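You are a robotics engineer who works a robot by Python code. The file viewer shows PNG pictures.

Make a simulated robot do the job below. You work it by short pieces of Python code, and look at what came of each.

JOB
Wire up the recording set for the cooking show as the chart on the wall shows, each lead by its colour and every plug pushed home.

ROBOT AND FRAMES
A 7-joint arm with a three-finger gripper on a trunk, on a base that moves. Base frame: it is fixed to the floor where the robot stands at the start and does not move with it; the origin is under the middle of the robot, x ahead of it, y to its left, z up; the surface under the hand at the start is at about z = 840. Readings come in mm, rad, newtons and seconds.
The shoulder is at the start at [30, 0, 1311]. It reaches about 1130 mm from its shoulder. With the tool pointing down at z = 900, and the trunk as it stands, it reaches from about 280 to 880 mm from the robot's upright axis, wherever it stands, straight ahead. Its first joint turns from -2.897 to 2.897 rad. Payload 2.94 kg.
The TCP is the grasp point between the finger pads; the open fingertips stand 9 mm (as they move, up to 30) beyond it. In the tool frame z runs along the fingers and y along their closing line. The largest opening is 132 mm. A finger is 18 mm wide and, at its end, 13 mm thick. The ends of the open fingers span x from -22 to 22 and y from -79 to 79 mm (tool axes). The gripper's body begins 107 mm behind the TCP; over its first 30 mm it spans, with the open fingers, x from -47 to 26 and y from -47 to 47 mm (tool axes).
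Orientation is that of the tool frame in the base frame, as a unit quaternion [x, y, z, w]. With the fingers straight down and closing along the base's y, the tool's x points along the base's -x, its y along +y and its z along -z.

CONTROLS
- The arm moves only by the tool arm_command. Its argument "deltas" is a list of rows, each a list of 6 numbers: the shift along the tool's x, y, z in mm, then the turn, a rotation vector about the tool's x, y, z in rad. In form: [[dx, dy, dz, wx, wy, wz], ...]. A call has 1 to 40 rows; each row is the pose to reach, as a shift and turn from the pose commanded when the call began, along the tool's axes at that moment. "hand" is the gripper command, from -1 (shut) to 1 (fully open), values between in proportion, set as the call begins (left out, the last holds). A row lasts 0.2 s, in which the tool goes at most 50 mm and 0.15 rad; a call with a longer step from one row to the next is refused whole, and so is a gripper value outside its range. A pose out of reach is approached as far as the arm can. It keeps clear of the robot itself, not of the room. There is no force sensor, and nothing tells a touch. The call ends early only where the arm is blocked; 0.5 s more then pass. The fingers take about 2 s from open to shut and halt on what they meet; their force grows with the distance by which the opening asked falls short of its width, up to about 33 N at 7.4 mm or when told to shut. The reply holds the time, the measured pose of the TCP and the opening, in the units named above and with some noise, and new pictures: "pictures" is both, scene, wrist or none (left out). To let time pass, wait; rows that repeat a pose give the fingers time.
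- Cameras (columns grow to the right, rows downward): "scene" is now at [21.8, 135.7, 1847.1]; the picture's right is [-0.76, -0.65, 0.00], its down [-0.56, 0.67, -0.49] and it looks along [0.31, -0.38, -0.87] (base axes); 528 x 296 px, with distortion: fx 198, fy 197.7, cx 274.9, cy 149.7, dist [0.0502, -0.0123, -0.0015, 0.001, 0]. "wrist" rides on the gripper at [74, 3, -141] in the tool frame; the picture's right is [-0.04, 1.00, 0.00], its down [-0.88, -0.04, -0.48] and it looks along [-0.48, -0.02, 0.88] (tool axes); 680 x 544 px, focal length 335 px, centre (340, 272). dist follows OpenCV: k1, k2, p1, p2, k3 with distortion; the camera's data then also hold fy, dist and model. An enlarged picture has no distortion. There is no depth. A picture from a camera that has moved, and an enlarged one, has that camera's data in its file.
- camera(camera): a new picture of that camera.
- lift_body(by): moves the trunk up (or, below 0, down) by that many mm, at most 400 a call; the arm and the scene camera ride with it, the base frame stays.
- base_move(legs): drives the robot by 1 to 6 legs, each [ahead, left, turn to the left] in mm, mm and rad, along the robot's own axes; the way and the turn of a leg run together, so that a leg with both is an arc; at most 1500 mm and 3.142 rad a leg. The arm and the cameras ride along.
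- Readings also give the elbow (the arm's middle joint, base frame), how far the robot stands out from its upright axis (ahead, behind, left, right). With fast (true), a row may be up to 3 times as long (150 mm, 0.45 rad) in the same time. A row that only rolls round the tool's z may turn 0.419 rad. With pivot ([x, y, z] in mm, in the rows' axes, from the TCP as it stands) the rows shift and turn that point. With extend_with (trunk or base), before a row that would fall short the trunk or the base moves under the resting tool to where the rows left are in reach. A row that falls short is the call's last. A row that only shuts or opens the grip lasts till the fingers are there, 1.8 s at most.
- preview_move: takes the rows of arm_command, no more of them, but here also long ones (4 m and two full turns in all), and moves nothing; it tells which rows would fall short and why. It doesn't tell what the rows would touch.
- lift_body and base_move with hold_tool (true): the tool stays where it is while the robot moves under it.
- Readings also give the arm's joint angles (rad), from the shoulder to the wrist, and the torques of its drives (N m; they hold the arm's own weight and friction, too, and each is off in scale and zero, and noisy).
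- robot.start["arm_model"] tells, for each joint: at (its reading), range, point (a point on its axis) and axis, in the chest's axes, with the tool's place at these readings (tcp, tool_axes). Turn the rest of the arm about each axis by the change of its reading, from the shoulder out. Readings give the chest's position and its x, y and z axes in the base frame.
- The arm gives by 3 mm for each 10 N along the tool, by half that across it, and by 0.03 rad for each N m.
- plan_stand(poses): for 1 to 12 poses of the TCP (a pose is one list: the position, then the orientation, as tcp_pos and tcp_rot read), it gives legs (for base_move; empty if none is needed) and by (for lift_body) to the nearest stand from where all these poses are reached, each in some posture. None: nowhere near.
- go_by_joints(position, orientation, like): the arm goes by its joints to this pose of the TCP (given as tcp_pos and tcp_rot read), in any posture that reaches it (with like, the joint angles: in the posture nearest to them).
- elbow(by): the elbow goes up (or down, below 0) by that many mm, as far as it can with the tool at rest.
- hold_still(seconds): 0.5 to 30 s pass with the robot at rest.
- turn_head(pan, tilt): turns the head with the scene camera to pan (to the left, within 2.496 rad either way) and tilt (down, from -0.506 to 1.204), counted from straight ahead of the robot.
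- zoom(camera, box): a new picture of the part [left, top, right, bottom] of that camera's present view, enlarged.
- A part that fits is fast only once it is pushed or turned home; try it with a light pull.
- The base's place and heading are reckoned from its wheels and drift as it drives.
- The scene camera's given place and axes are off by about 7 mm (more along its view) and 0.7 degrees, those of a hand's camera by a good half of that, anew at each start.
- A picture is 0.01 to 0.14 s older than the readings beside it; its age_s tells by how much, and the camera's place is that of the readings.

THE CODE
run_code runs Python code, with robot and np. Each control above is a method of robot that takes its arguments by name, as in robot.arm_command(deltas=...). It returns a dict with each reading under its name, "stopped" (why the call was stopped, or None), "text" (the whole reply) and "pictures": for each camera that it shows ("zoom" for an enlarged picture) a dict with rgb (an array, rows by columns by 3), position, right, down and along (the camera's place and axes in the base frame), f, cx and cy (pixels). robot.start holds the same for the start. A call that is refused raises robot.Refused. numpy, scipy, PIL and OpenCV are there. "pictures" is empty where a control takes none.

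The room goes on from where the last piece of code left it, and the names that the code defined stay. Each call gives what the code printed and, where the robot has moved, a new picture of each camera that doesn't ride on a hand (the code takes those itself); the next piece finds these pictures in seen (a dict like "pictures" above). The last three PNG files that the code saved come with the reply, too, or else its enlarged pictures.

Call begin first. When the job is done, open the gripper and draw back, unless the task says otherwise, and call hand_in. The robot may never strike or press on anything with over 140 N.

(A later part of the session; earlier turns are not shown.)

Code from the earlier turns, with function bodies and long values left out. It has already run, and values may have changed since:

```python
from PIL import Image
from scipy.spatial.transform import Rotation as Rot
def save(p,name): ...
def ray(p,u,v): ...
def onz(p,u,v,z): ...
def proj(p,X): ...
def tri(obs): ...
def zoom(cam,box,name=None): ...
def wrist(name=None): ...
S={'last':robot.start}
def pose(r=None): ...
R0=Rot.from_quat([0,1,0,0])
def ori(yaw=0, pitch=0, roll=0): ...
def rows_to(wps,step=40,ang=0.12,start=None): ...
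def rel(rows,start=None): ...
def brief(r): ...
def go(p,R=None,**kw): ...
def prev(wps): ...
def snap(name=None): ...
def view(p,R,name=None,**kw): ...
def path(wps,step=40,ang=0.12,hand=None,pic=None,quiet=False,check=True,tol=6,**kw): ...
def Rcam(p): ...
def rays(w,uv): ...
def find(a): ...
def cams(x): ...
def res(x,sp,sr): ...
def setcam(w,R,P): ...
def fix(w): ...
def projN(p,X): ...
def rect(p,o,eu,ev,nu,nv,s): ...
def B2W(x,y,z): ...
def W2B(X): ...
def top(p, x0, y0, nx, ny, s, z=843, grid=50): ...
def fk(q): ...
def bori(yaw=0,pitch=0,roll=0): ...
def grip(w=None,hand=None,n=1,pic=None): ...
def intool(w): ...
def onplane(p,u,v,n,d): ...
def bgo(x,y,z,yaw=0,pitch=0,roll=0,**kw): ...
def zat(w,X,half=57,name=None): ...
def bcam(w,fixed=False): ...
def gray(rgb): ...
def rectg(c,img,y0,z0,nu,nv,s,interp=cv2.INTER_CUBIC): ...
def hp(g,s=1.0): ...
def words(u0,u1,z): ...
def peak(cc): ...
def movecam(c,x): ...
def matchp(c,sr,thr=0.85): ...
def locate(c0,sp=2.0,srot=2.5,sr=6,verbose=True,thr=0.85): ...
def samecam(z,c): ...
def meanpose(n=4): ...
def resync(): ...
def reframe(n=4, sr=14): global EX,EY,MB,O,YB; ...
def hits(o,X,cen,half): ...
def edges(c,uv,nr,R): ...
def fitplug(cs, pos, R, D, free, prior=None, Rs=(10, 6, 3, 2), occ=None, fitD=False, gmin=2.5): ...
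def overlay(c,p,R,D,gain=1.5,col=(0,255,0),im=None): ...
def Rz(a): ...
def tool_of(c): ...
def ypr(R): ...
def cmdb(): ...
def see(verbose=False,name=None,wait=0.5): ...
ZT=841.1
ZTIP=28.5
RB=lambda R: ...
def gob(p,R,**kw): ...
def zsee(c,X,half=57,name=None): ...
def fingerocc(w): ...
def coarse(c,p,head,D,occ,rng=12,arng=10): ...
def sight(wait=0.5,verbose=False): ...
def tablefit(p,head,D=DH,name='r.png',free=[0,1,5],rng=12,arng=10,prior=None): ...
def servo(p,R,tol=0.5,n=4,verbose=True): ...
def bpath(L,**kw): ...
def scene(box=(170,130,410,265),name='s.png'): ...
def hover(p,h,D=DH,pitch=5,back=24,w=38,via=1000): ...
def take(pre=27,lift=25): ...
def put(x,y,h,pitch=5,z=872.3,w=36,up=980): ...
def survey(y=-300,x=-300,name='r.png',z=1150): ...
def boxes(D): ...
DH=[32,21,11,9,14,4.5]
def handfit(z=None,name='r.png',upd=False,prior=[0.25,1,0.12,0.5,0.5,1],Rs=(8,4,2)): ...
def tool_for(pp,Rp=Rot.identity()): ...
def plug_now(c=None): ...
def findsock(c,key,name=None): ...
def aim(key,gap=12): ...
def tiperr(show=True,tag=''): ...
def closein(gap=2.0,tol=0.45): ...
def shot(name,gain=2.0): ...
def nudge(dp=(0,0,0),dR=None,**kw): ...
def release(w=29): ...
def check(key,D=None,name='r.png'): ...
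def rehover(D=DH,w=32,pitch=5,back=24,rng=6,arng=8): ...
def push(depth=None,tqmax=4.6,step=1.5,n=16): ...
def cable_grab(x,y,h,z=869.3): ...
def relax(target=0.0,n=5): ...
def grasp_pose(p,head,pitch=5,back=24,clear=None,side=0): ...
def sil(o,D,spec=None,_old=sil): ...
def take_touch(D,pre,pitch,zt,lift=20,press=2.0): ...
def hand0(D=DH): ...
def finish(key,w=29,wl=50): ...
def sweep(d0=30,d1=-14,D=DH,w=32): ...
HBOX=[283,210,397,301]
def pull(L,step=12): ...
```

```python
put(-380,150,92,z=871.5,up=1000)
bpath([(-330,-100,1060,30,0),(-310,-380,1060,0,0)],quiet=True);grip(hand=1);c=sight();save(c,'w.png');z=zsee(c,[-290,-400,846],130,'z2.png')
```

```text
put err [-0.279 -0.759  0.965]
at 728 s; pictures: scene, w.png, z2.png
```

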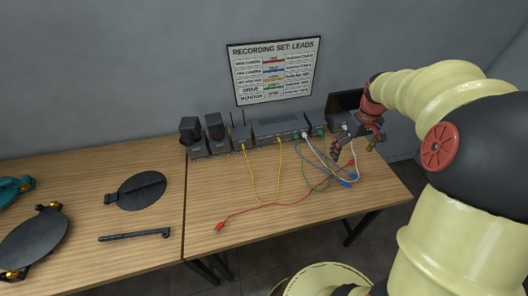

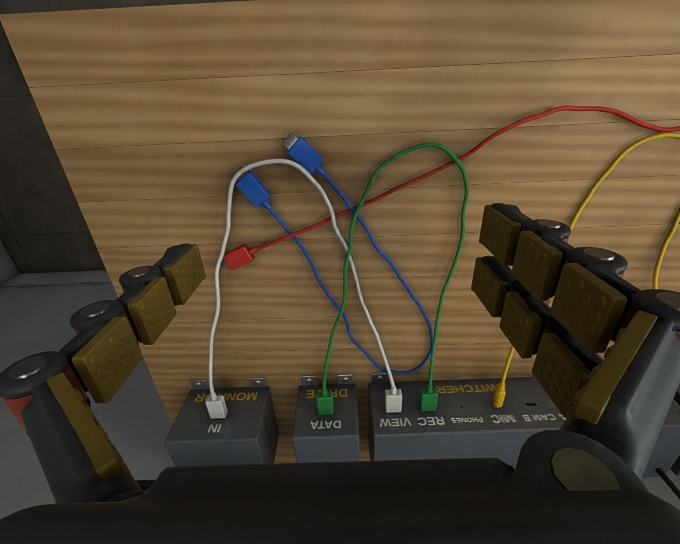

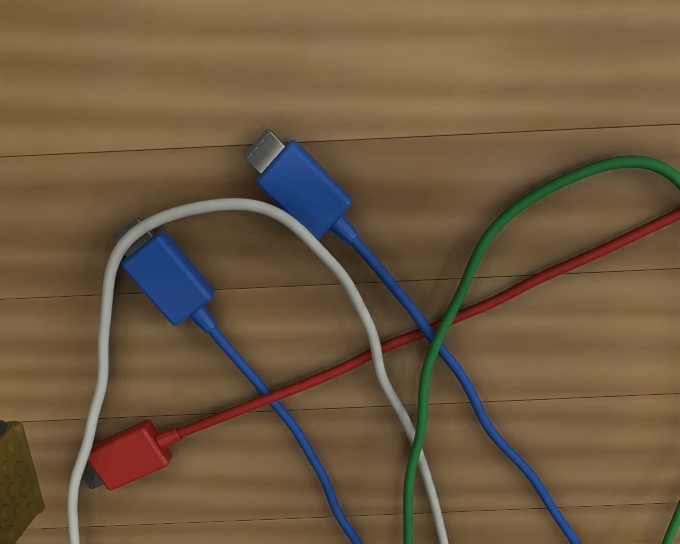

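```python
bpath([(-340,120,1030,80,5)],quiet=True);c=sight();z=zsee(c,[-380,160,846],70,'z1.png')
p,h=tablefit([-381,175],92,rng=14,arng=24,name='r0.png')
```

```text
plug [-383.156  167.913  846.6  ] [  0.      0.    123.912] {'n': 136, 'med': 1.24, 'sd': array([0.08, 0.09, 0.22])} sight
at 733 s; pictures: scene, z1.png, r0.png
```

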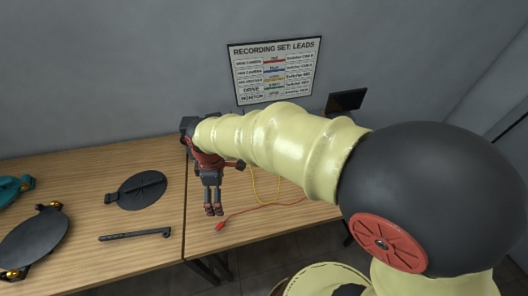

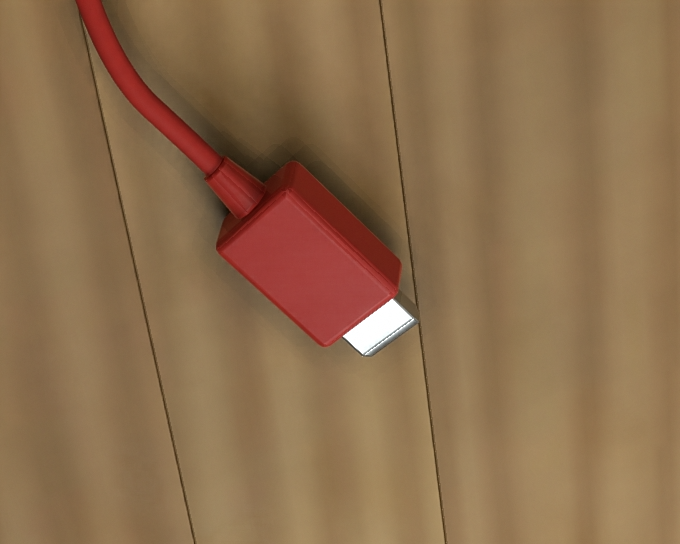

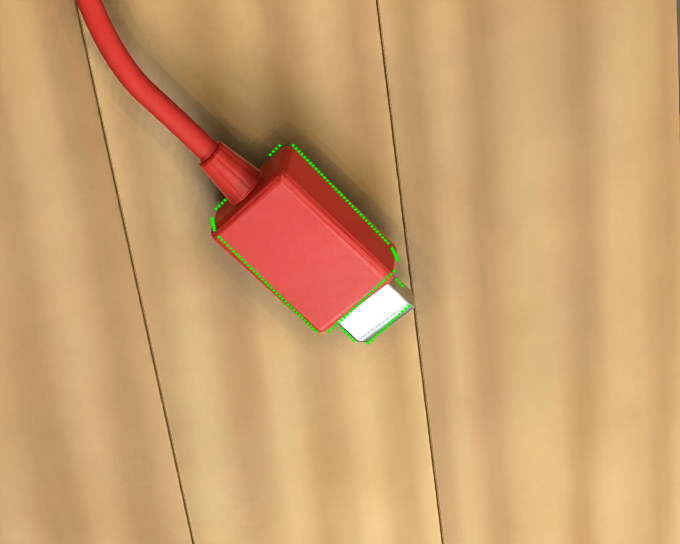

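```python
z1=S['z'];g,Rg=grasp_pose(p,h);grip(44);gob(g+[0,0,50],Rg);c=sight();print(S['fixed']);z2=zsee(c,p+Rz(h).apply([-12,0,0]),57)
best=None
for r0 in(-25,-12,0,12,25):
    q=fitplug([z2],p+[0,0,abs(r0)*0.15],Rz(h)*Rot.from_euler('x',r0,degrees=True),DH,[0,1,2,3,4,5],prior=np.array([5,5,1,20,4,8]),Rs=(20,12,6,3,2))
    print(r0,q[0],q[1].as_euler('xyz',degrees=True),q[3])
    if best is None or q[3]['med']<best[3]['med']:best=q
Image.fromarray(overlay(z2,best[0],best[1],DH)).save('r.png');save(c,'w.png')
```

```text
t 737.3 tcp [381.5 122.6 922.3] yaw/pitch/roll [127.85   5.08   0.06] w 44.3 err [ 0.    -0.185 -0.109] stop None
False
-25 [-382.826  164.451  853.771] [  0.869  12.565 125.506] {'n': 119, 'med': 0.82, 'sd': array([0.12, 0.16, 0.35, 0.62, 0.39, 0.17])}
-12 [-382.931  164.571  853.122] [  1.382  13.061 125.482] {'n': 118, 'med': 1.07, 'sd': array([0.11, 0.16, 0.36, 0.53, 0.34, 0.13])}
0 [-384.863  167.743  846.569] [ 16.449   4.343 125.607] {'n': 137, 'med': 0.35, 'sd': array([0.11, 0.17, 0.35, 0.8 , 0.49, 0.14])}
12 [-384.721  167.536  847.028] [ 15.814   4.085 125.558] {'n': 137, 'med': 0.33, 'sd': array([0.11, 0.15, 0.33, 0.64, 0.43, 0.18])}
25 [-384.518  167.221  847.708] [ 14.755   3.851 125.529] {'n': 137, 'med': 0.37, 'sd': array([0.11, 0.16, 0.36, 0.68, 0.42, 0.22])}
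at 738 s; pictures: scene, r.png, w.png
```

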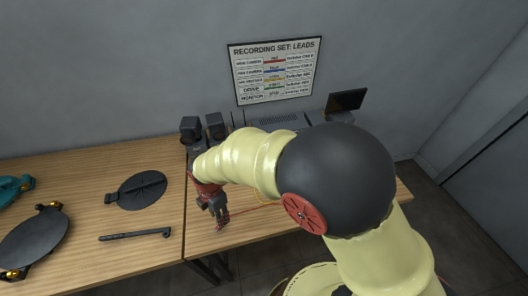

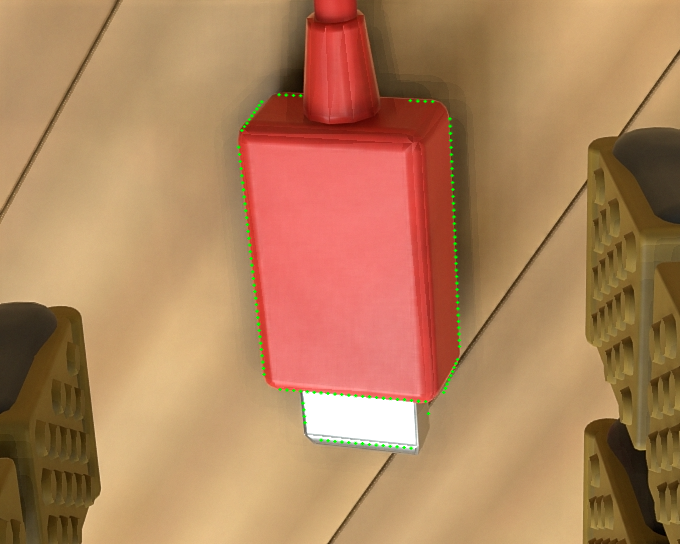

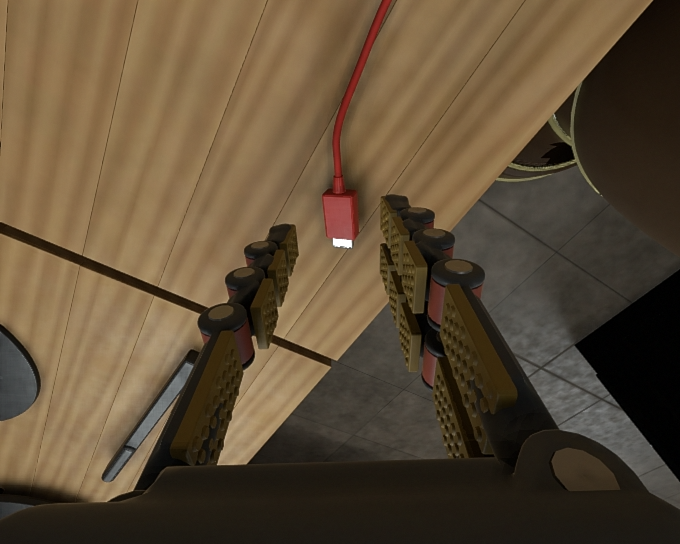

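```python
def fit6(p,R,D=DH,name='r.png',Rs=(12,6,3,2),zs=1.0):
    c=sight();z=zsee(c,p+R.apply([-12,0,0]),57);S['z']=z
    q=fitplug([z],p,R,D,[0,1,2,3,4,5],prior=np.array([5,5,zs,10,4,8]),Rs=Rs,occ=fingerocc(S['last']['width']));print(q[0],q[1].as_euler('xyz',degrees=True),q[3],S['fixed'])
    if name:Image.fromarray(overlay(z,q[0],q[1],D)).save(name)
    return q[0],q[1]
def grasp6(p,R,rel=5,back=24,below=2.5):
    Rt=R*ori(0,rel);tip=p+R.apply([-back,0,-below]);g=tip-Rt.apply([0,0,ZTIP])
    low=min((g+Rt.apply([x,y,ZTIP]))[2] for x,y in[(9,-26),(-9,-26),(22,26),(-22,26)])
    return g,Rt,low-ZT
p,R=np.array([-384.5,167.2,848.0]),best[1]
g,Rg,low=grasp6(p,R,5,24,1.0);print(g,ypr(Rg),low)
grip(34);gob(g+[0,0,16],Rg,step=15);p,R=fit6(p,R,zs=0.3,Rs=(25,12,6,3,2));g,Rg,low=grasp6(p,R,5,24,1.0);print(g,ypr(Rg),low)
```

```text
[-364.157  151.577  876.175] [124.4    0.75  15.77] 0.4686110969425954
t 739.7 tcp [385.7 128.9 892.5] yaw/pitch/roll [128.09   0.58  15.88] w 34.0 err [0.366 0.201 0.325] stop None
[-385.15   166.745  847.975] [ 18.426   6.837 127.317] {'n': 134, 'med': 0.4, 'sd': array([0.14, 0.08, 0.25, 0.38, 0.32, 0.13])} False
[-364.199  153.541  876.93 ] [125.05  -2.2   18.29] 0.30213106676831103
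at 740 s; pictures: scene, r.png
```

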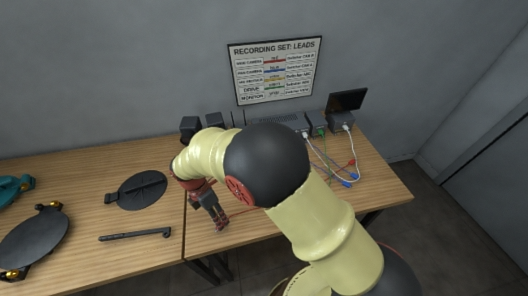

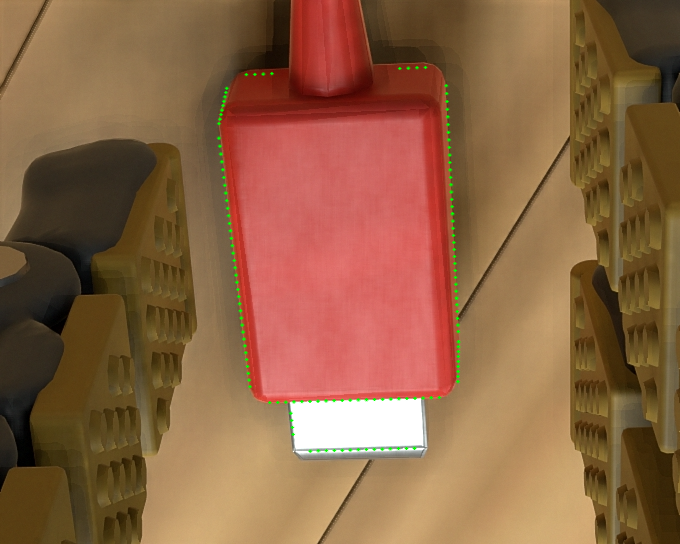

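```python
R=Rot.from_euler('xyz',[17,2,126.8],degrees=True);p=np.array([-384.9,166.6,848.5]);g,Rg,low=grasp6(p,R,5,24,1.0);print(g,ypr(Rg),low)
pm,Rm=tool_of(S['cam']);nudge(g+[0,0,5]-pm,Rg*Rm.inv(),step=8);grip(28);nudge([0,0,-5],step=3);grip(hand=-1);sight(1.0);print(S['last']['width']);zoom('wrist',HBOX,'z1.png')
nudge([0,0,25],step=8)
pull([(-365,160,930,105,5),(-360,200,980,95,5),(-355,240,1030,95,5),(-350,255,1090,95,5),(-350,260,1150,95,5),(-350,260,1210,95,5)])
sight();zoom('wrist',HBOX,'z2.png');scene((170,120,420,260))
```

```text
[-363.18   150.936  875.603] [126.19   2.91  16.99] -0.7519377366835442
21.2
(-365, 160, 930, 105, 5) [0.29, 0.17, 0.01] [-0.71 -0.02  0.59  1.78  0.11  0.76 -1.27]
(-360, 200, 980, 95, 5) [0.43, -0.15, 0.06] [-0.77 -0.    0.52  1.71  0.09  0.86 -1.01]
(-355, 240, 1030, 95, 5) [0.39, -0.09, 0.04] [-0.82  0.04  0.45  1.61  0.08  0.98 -0.95]
(-350, 255, 1090, 95, 5) [0.4, -0.03, 0.0] [-0.84  0.05  0.38  1.52  0.08  1.12 -0.92]
(-350, 260, 1150, 95, 5) [0.41, -0.06, -0.03] [-0.84  0.06  0.32  1.45  0.07  1.25 -0.9 ]
(-350, 260, 1210, 95, 5) [0.45, -0.16, 0.09] [-0.84  0.08  0.26  1.36  0.07  1.38 -0.89]
at 757 s; pictures: scene, z1.png, z2.png, s.png
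```

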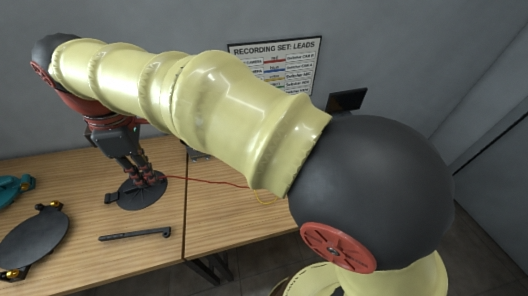

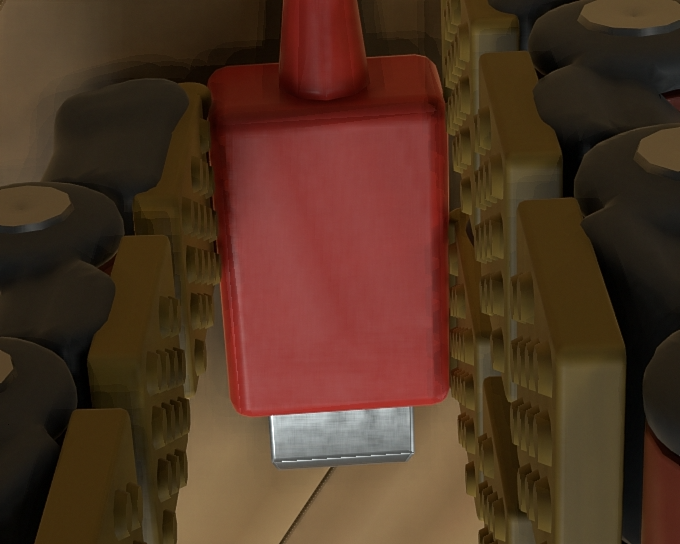

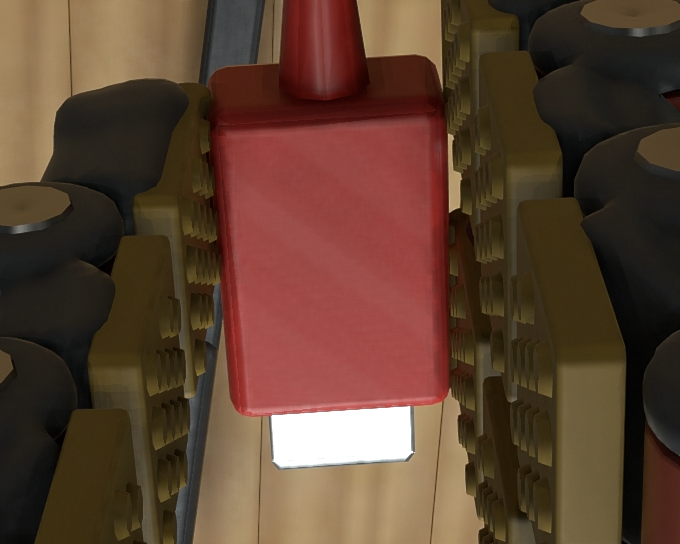

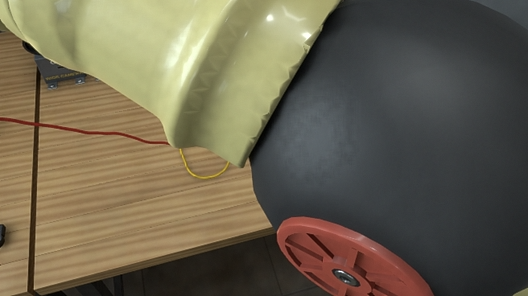

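```python
pull([(-350,240,1210,40,5),(-350,230,1210,0,5),(-350,220,1210,-25,5)]);c=sight();save(c,'w.png')
```

```text
(-350, 240, 1210, 40, 5) [0.1, -0.01, 0.06] [-0.86  0.02  0.27  1.42 -0.01  1.34  0.09]
(-350, 230, 1210, 0, 5) [-0.05, -0.13, 0.07] [-0.87  0.02  0.27  1.42 -0.06  1.37  0.82]
(-350, 220, 1210, -25, 5) [0.09, -0.16, 0.08] [-0.87  0.03  0.27  1.42 -0.08  1.4   1.25]
at 764 s; pictures: scene, w.png
```

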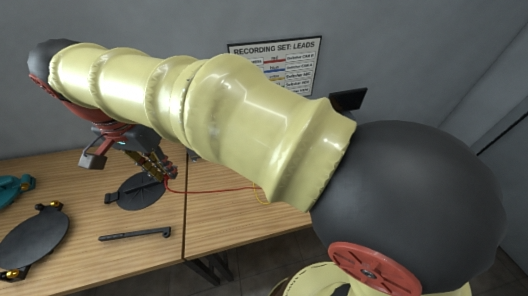

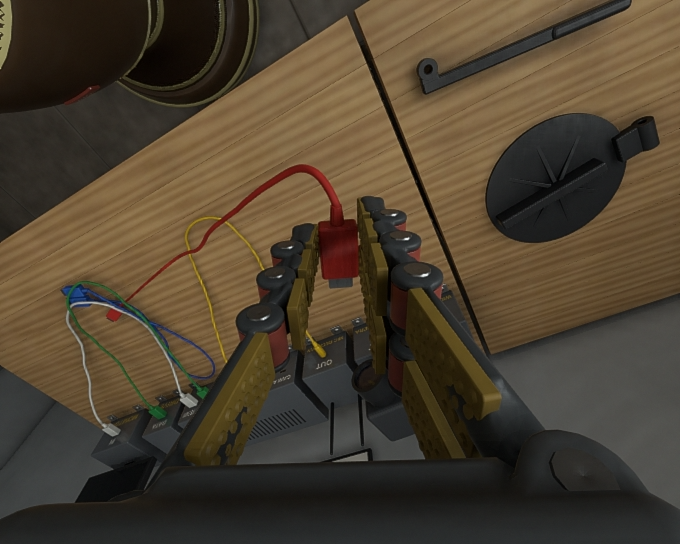

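```python
z=zoom('wrist',[50,265,190,377]);Image.fromarray(np.clip(z['rgb']*1.5,0,255).astype(np.uint8)).save('z1.png');print(onz(c,113,316,847),onz(c,78,296,847),onz(c,130,300,847))
```

```text
[-245.721 -324.972  847.   ] [-310.409 -343.637  847.   ] [-258.739 -266.113  847.   ]
at 764 s; pictures: z1.png
```

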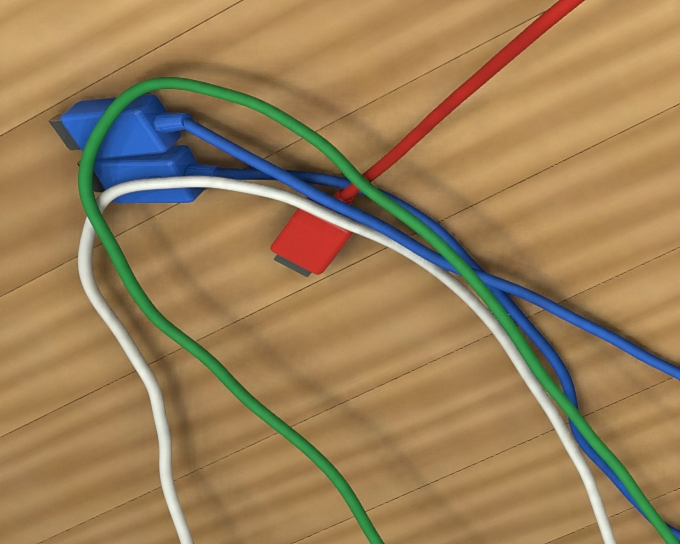

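```python
ims=[]
for l in [(-350,260,1225,-25,5),(-350,290,1250,-25,5),(-350,310,1285,-25,5),(-350,320,1330,-25,5)]:
    ok=pull([l],step=8);c=sight();z=zsee(c,[-250,-260,847],80);ims.append(np.clip(z['rgb']*1.5,0,255).astype(np.uint8))
    if not ok:break
while len(ims)<4:ims.append(ims[-1]*0)
Image.fromarray(np.vstack([np.hstack(ims[:2]),np.hstack(ims[2:])])).save('r.png')
```

```text
(-350, 260, 1225, -25, 5) [0.06, -0.12, 0.01] [-0.92  0.11  0.23  1.31 -0.08  1.46  1.3 ]
(-350, 290, 1250, -25, 5) [0.02, -0.12, -0.03] [-0.95  0.19  0.19  1.2  -0.08  1.54  1.33]
(-350, 310, 1285, -25, 5) [-0.08, -0.03, 0.06] [-0.97  0.27  0.13  1.08 -0.08  1.64  1.34]
(-350, 320, 1330, -25, 5) [0.11, -0.2, 0.0] [-0.98  0.35  0.06  0.93 -0.09  1.78  1.34]
at 773 s; pictures: scene, r.png
```

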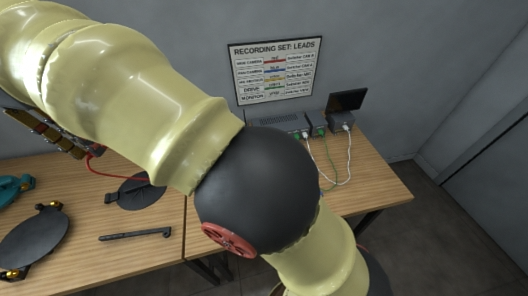

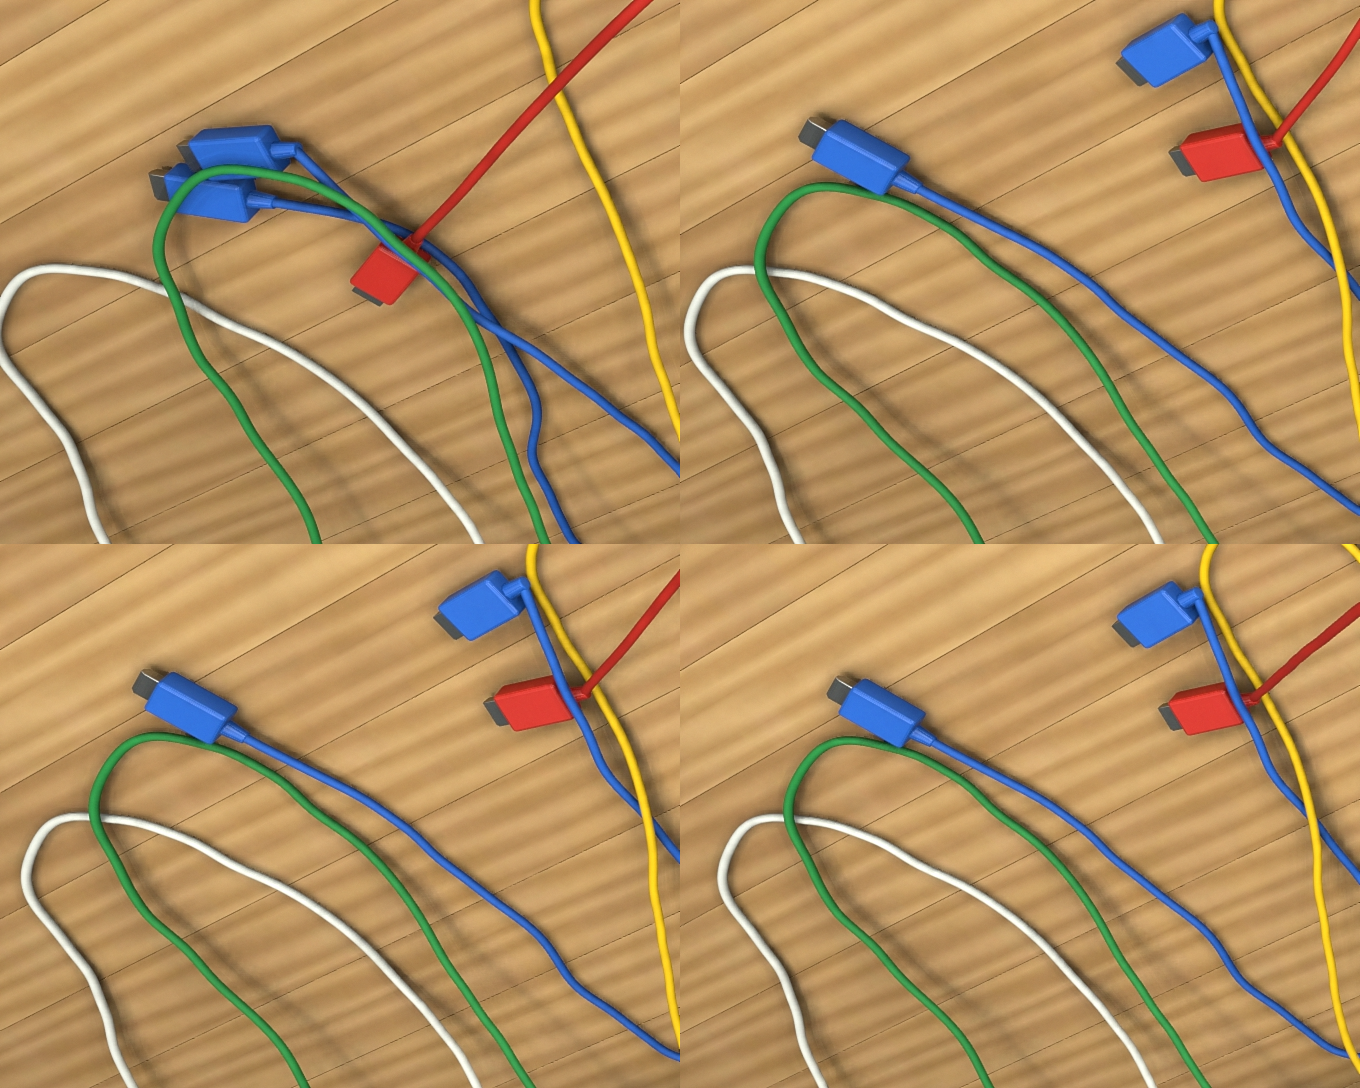

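```python
bpath([(-340,220,1230,0,5),(-310,170,1110,20,5),(-230,130,1030,0,5),(-150,10,1000,-20,5),(-110,-100,990,-10,5)],step=16,ang=0.08)
c=sight();save(c,'w.png');scene((170,130,420,270))
S['D']=DH;S['inh']=(np.array([-24,0.3,30.5]),R0.inv()*Rot.from_euler('y',5,degrees=True))
inh=handfit(name='r.png',upd=True,prior=[3,2,3,2,2,2],Rs=(25,12,6,3,2));print(inh[0],(R0*inh[1]).as_euler('xyz',degrees=True))
```

```text
t 783.2 tcp [ 656.6 -103.9  992.7] yaw/pitch/roll [-6.19  5.05  0.04] w 21.2 err [0.79  1.345 2.7  ] stop None
 hand shift [ 0.62 -0.28 -1.71] [-3.11 -1.43 -0.4 ] 140 0.44
[-24.62    0.017  32.205] [-3.138  3.563 -0.365]
at 784 s; pictures: scene, w.png, s.png, r.png
```

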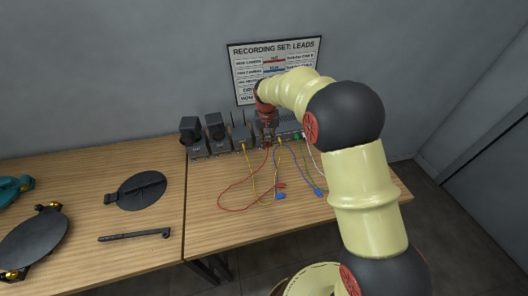

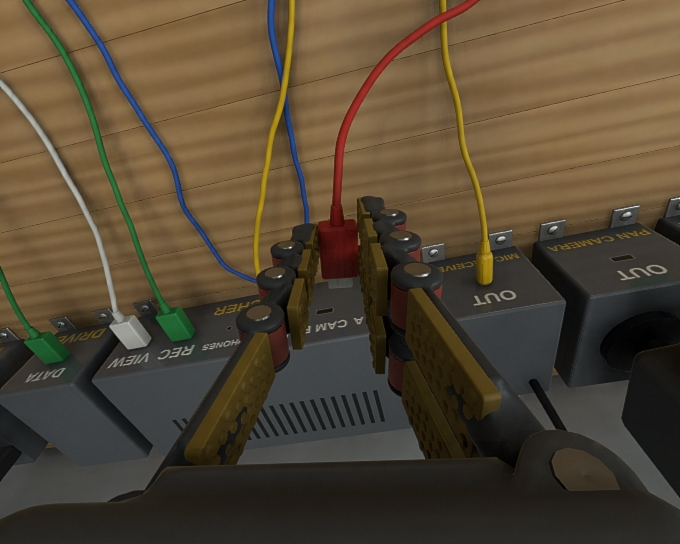

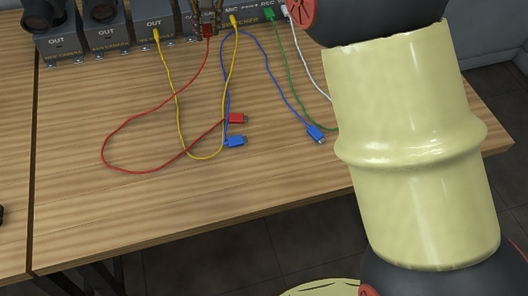

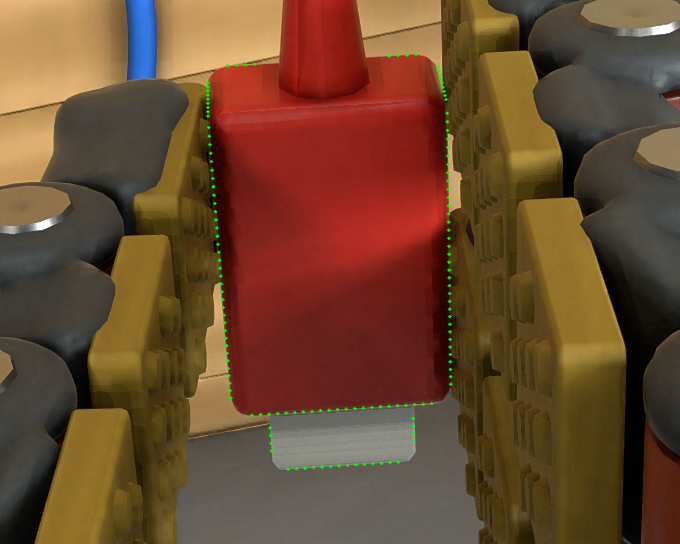

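```python
bpath([(-90,-75,900,-5,5)],step=15);servo(np.array([-90,-75,885.]),ori(-5,5),n=1,verbose=False) if False else None
pm,Rm=tool_of(sight());nudge([0,0,880-pm[2]],step=6);pm,Rm=tool_of(sight());nudge([0,0,877.5-pm[2]]);print(tool_of(sight())[0],plug_now()[0])
grip(25);sight(1.0);p,R=plug_now();p,h=tablefit(p,R.as_euler('xyz',degrees=True)[2],DH,rng=3,arng=6,name='r0.png')
p6,R6=fit6(p,Rz(h),zs=0.3)
```

```text
t 785.6 tcp [674.  -78.7 901.9] yaw/pitch/roll [-1.38  5.04 -0.05] w 21.2 err [-0.086  0.259  1.9  ] stop None
[-90.244 -74.946 876.983] [-63.018 -77.265 847.037]
plug [-60.008 -79.361 846.6  ] [ 0.    0.   -5.79] {'n': 82, 'med': 1.14, 'sd': array([0.07, 0.05, 0.14])} sight
[-60.423 -79.217 846.237] [ 0.324  1.786 -5.576] {'n': 78, 'med': 0.96, 'sd': array([0.18, 0.1 , 0.26, 0.86, 1.07, 0.17])} True
at 792 s; pictures: scene, r0.png, r.png
```

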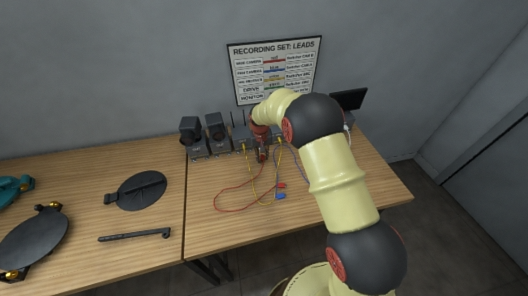

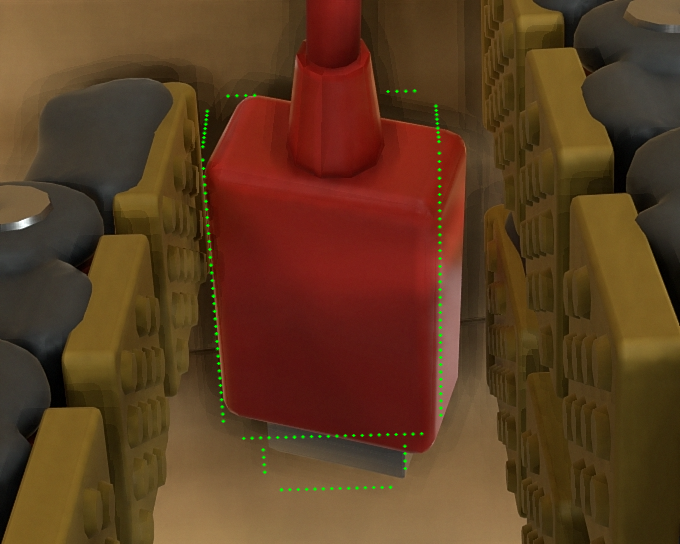

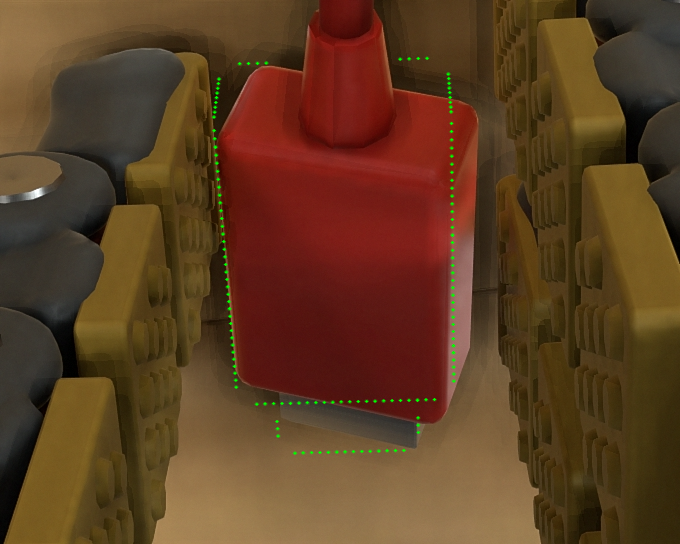

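```python
grip(50);robot.hold_still(seconds=1);nudge([0,0,40],step=10);c=sight(2.0);save(c,'w.png');z=zsee(c,[-72,-80,847],57,'z1.png')
```

```text
at 797 s; pictures: scene, w.png, z1.png
```

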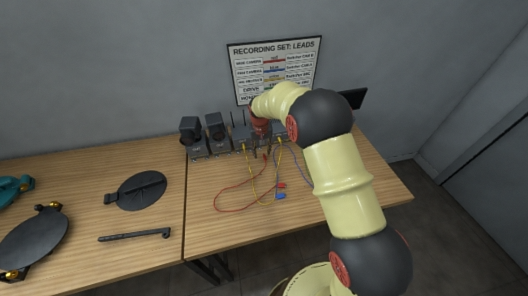

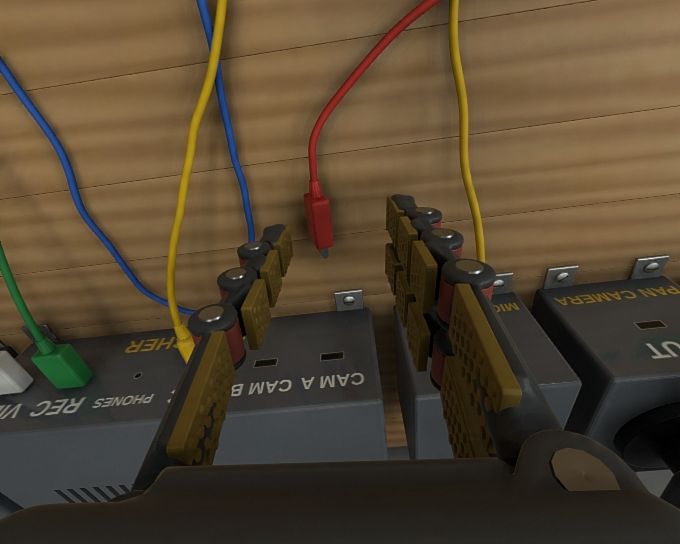

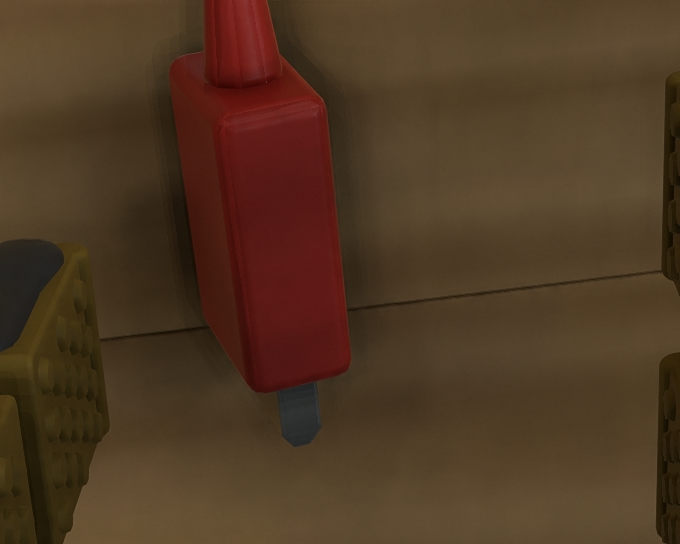

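```python
a=onz(z,302,388,ZT+22);b=onz(z,272,112,ZT+22);print(a,b)
m=(a+b)/2;grip(2)
def at(x,y,z,yaw=0,pitch=0,**kw):
    pm,Rm=tool_of(sight());nudge(np.array([x,y,z])-pm,ori(yaw,pitch)*Rm.inv(),**kw)
at(m[0],m[1]+30,915,step=15);at(m[0],m[1]+30,ZT+27+15,step=8)
nudge([0,-30,0],step=4);zoom('wrist',[250,170,430,314],'z1.png');nudge([0,-16,-2],step=4);robot.hold_still(seconds=1);nudge([0,0,45],step=8);grip(50);c=sight(2.0);save(c,'w.png');z=zsee(c,[-72,-100,847],57,'z2.png')
```

```text
[-67.585 -84.916 863.1  ] [-98.574 -83.076 863.1  ]
at 812 s; pictures: scene, z1.png, w.png, z2.png
```

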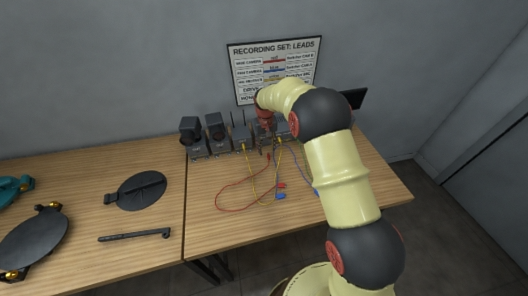

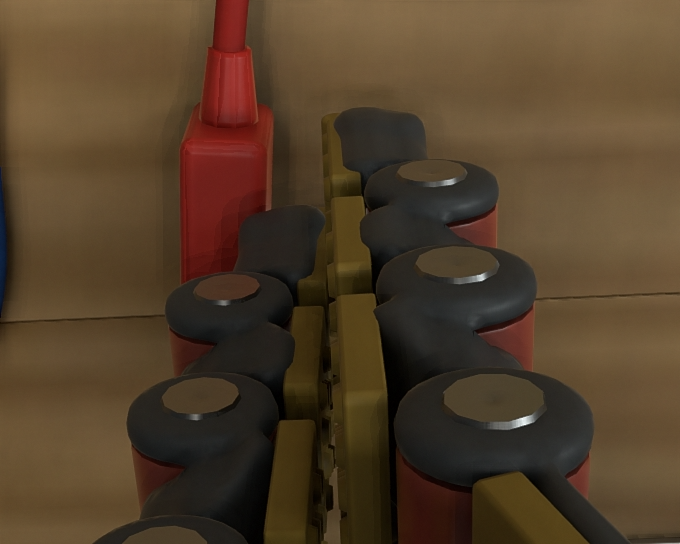

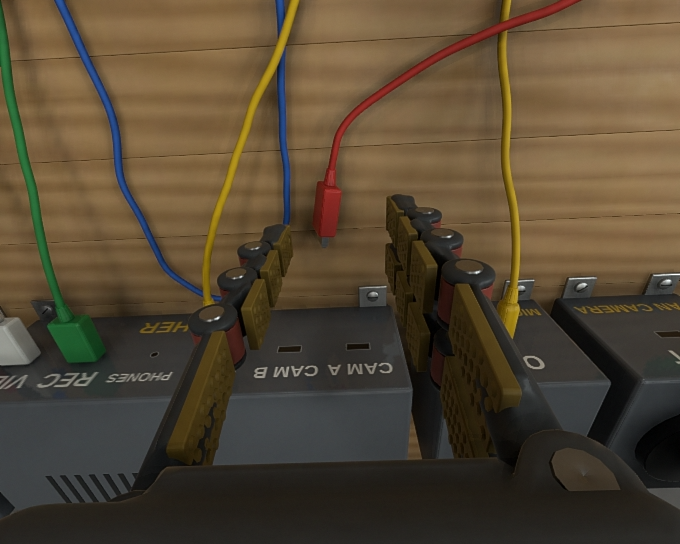

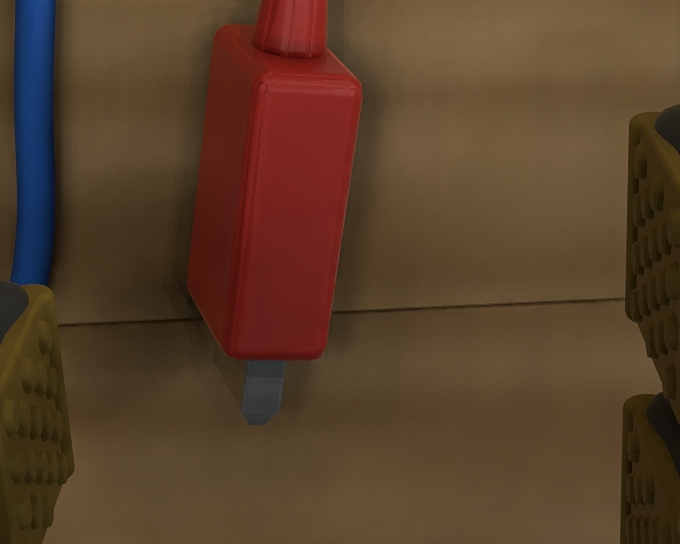

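```python
a=onz(z,276,357,ZT+22);b=onz(z,312,85,ZT+22);h=np.degrees(np.arctan2(*(a-b)[1::-1]));print(a,b,h)
m=(a+b)/2+Rz(h).apply([-4,-3,0]);grip(30);at(m[0],m[1],915,h,0,step=15);at(m[0],m[1],ZT+29+6,h,0,step=8);w=snap('w1.png')
grip(hand=-1);sight(0.8);print(S['last']['width'])
nudge([0,0,30],step=10)
bpath([(-140,-60,980,0,0),(-200,80,1000,30,0),(-190,190,950,45,0)],step=18,ang=0.08);w=snap('w2.png')
put(-170,200,45,pitch=0,z=876.3,w=56,up=930);c=sight(1.5);save(c,'w.png')
```

```text
[ -68.687 -107.054  863.1  ] [ -98.073 -101.461  863.1  ] -10.775787359179345
11.8
t 824.0 tcp [557.4 179.  950.8] yaw/pitch/roll [48.67  0.15  0.06] w 11.8 err [0.881 0.271 0.8  ] stop None
put err [-1.401 -0.68  -1.317]
at 834 s; pictures: scene, w1.png, w2.png, w.png
```

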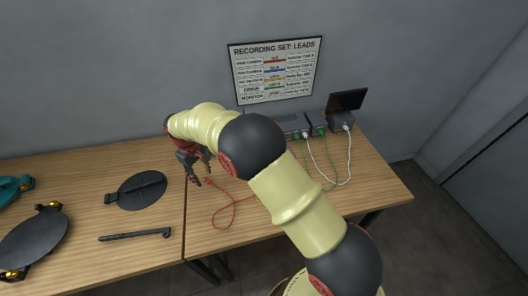

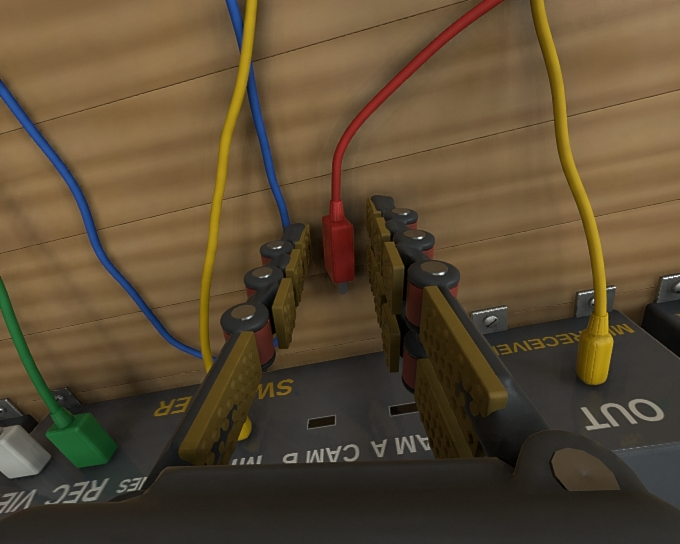

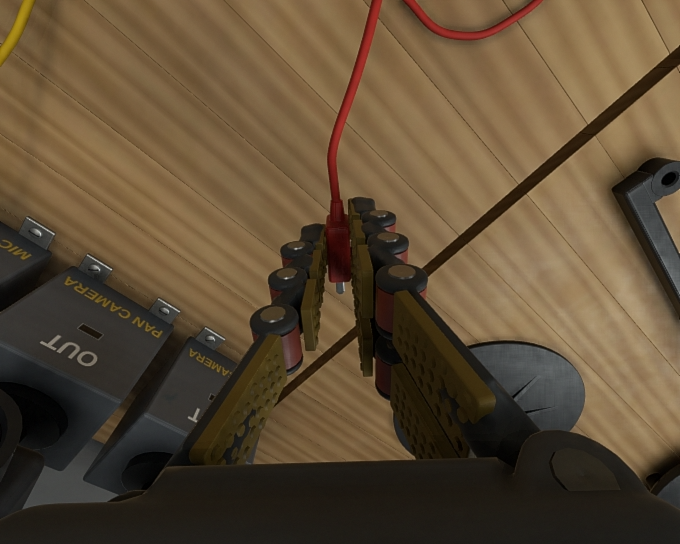

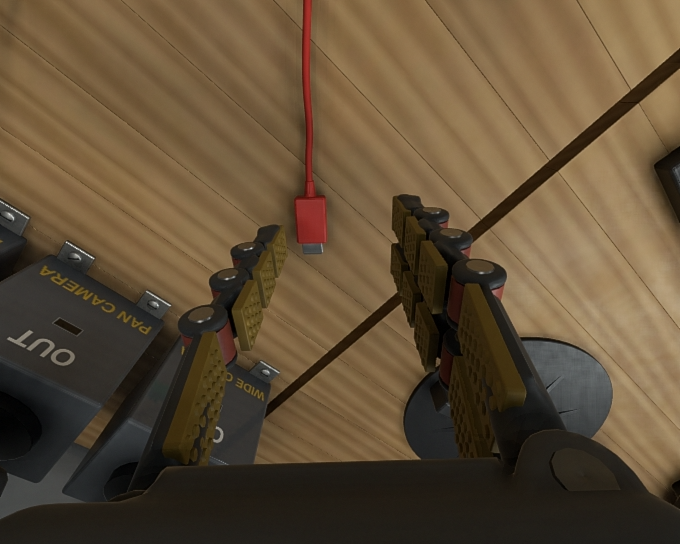

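```python
a=onz(c,312,242,ZT+11);b=onz(c,311,203,ZT+11);h=np.degrees(np.arctan2(*(a-b)[1::-1]));print(a,h);R1=(a,h)
nudge([-30,0,70]);c=survey(-30,-330,z=1200);save(c,'w.png')
```

```text
[-139.601  203.949  852.1  ] 41.337244380567824
at 841 s; pictures: scene, r.png, w.png
```

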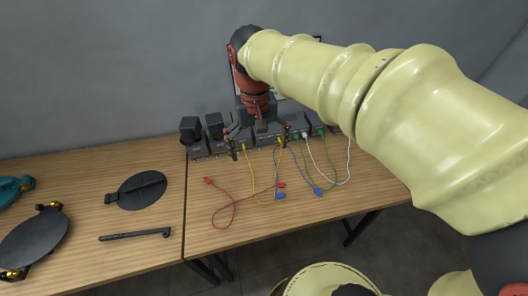

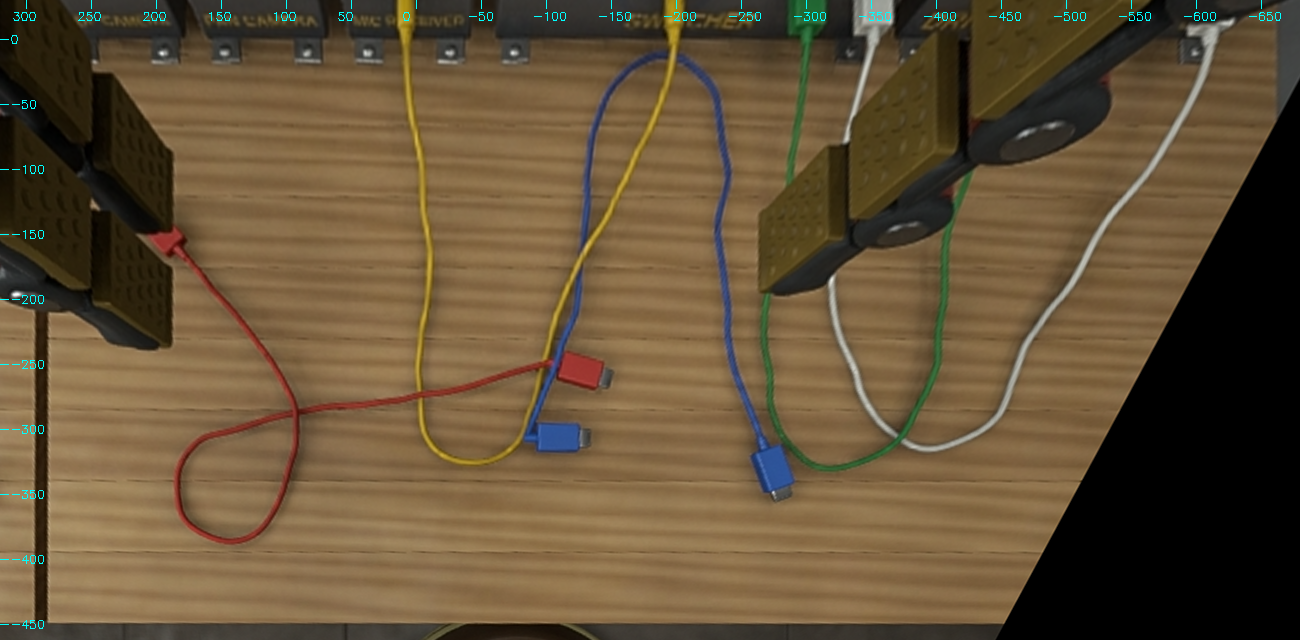

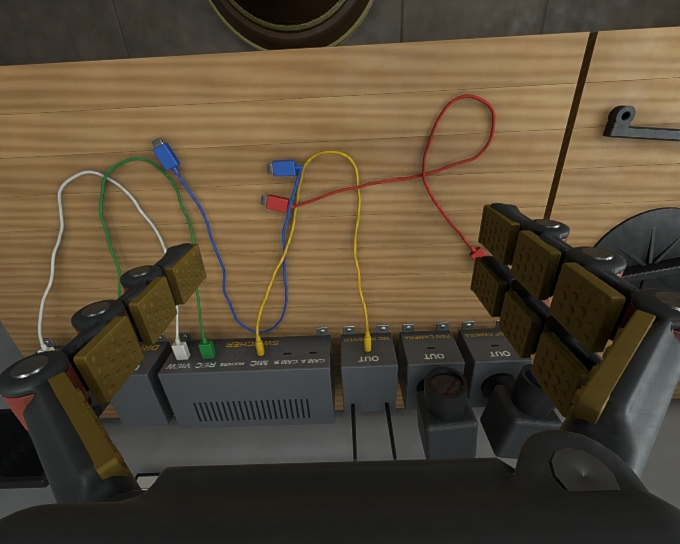

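```python
bpath([(-190,170,1050,30,5)],quiet=True)
p,h=hover(R1[0],R1[1],D=DH,w=34);p6,R6=fit6(p,Rz(h),zs=0.3,name='r0.png')
```

```text
t 846.9 tcp [586.4 177.7 918.3] yaw/pitch/roll [45.23  5.13  0.1 ] w 34.0 err [-0.801  0.458  0.891] stop None
plug [-138.157  204.822  846.6  ] [ 0.     0.    42.914] {'n': 138, 'med': 0.5, 'sd': array([0.05, 0.05, 0.14])} sight
 servo 0 err [-0.61 -0.34 -1.76] [ 0.13 -0.08 -0.16] True
 servo 1 err [-0.06  0.16  0.53] [ 0.12 -0.1  -0.15] True
 servo 2 err [-0.07  0.13  0.43] [ 0.12 -0.1  -0.15] True
plug [-138.02   204.984  846.6  ] [ 0.    0.   42.71] {'n': 136, 'med': 0.81, 'sd': array([0.04, 0.05, 0.12])} sight
[-137.86   205.12   847.389] [-0.963 -6.149 42.762] {'n': 142, 'med': 0.92, 'sd': array([0.13, 0.1 , 0.24, 0.57, 0.43, 0.14])} True
at 852 s; pictures: scene, r.png, w.png, r0.png
```

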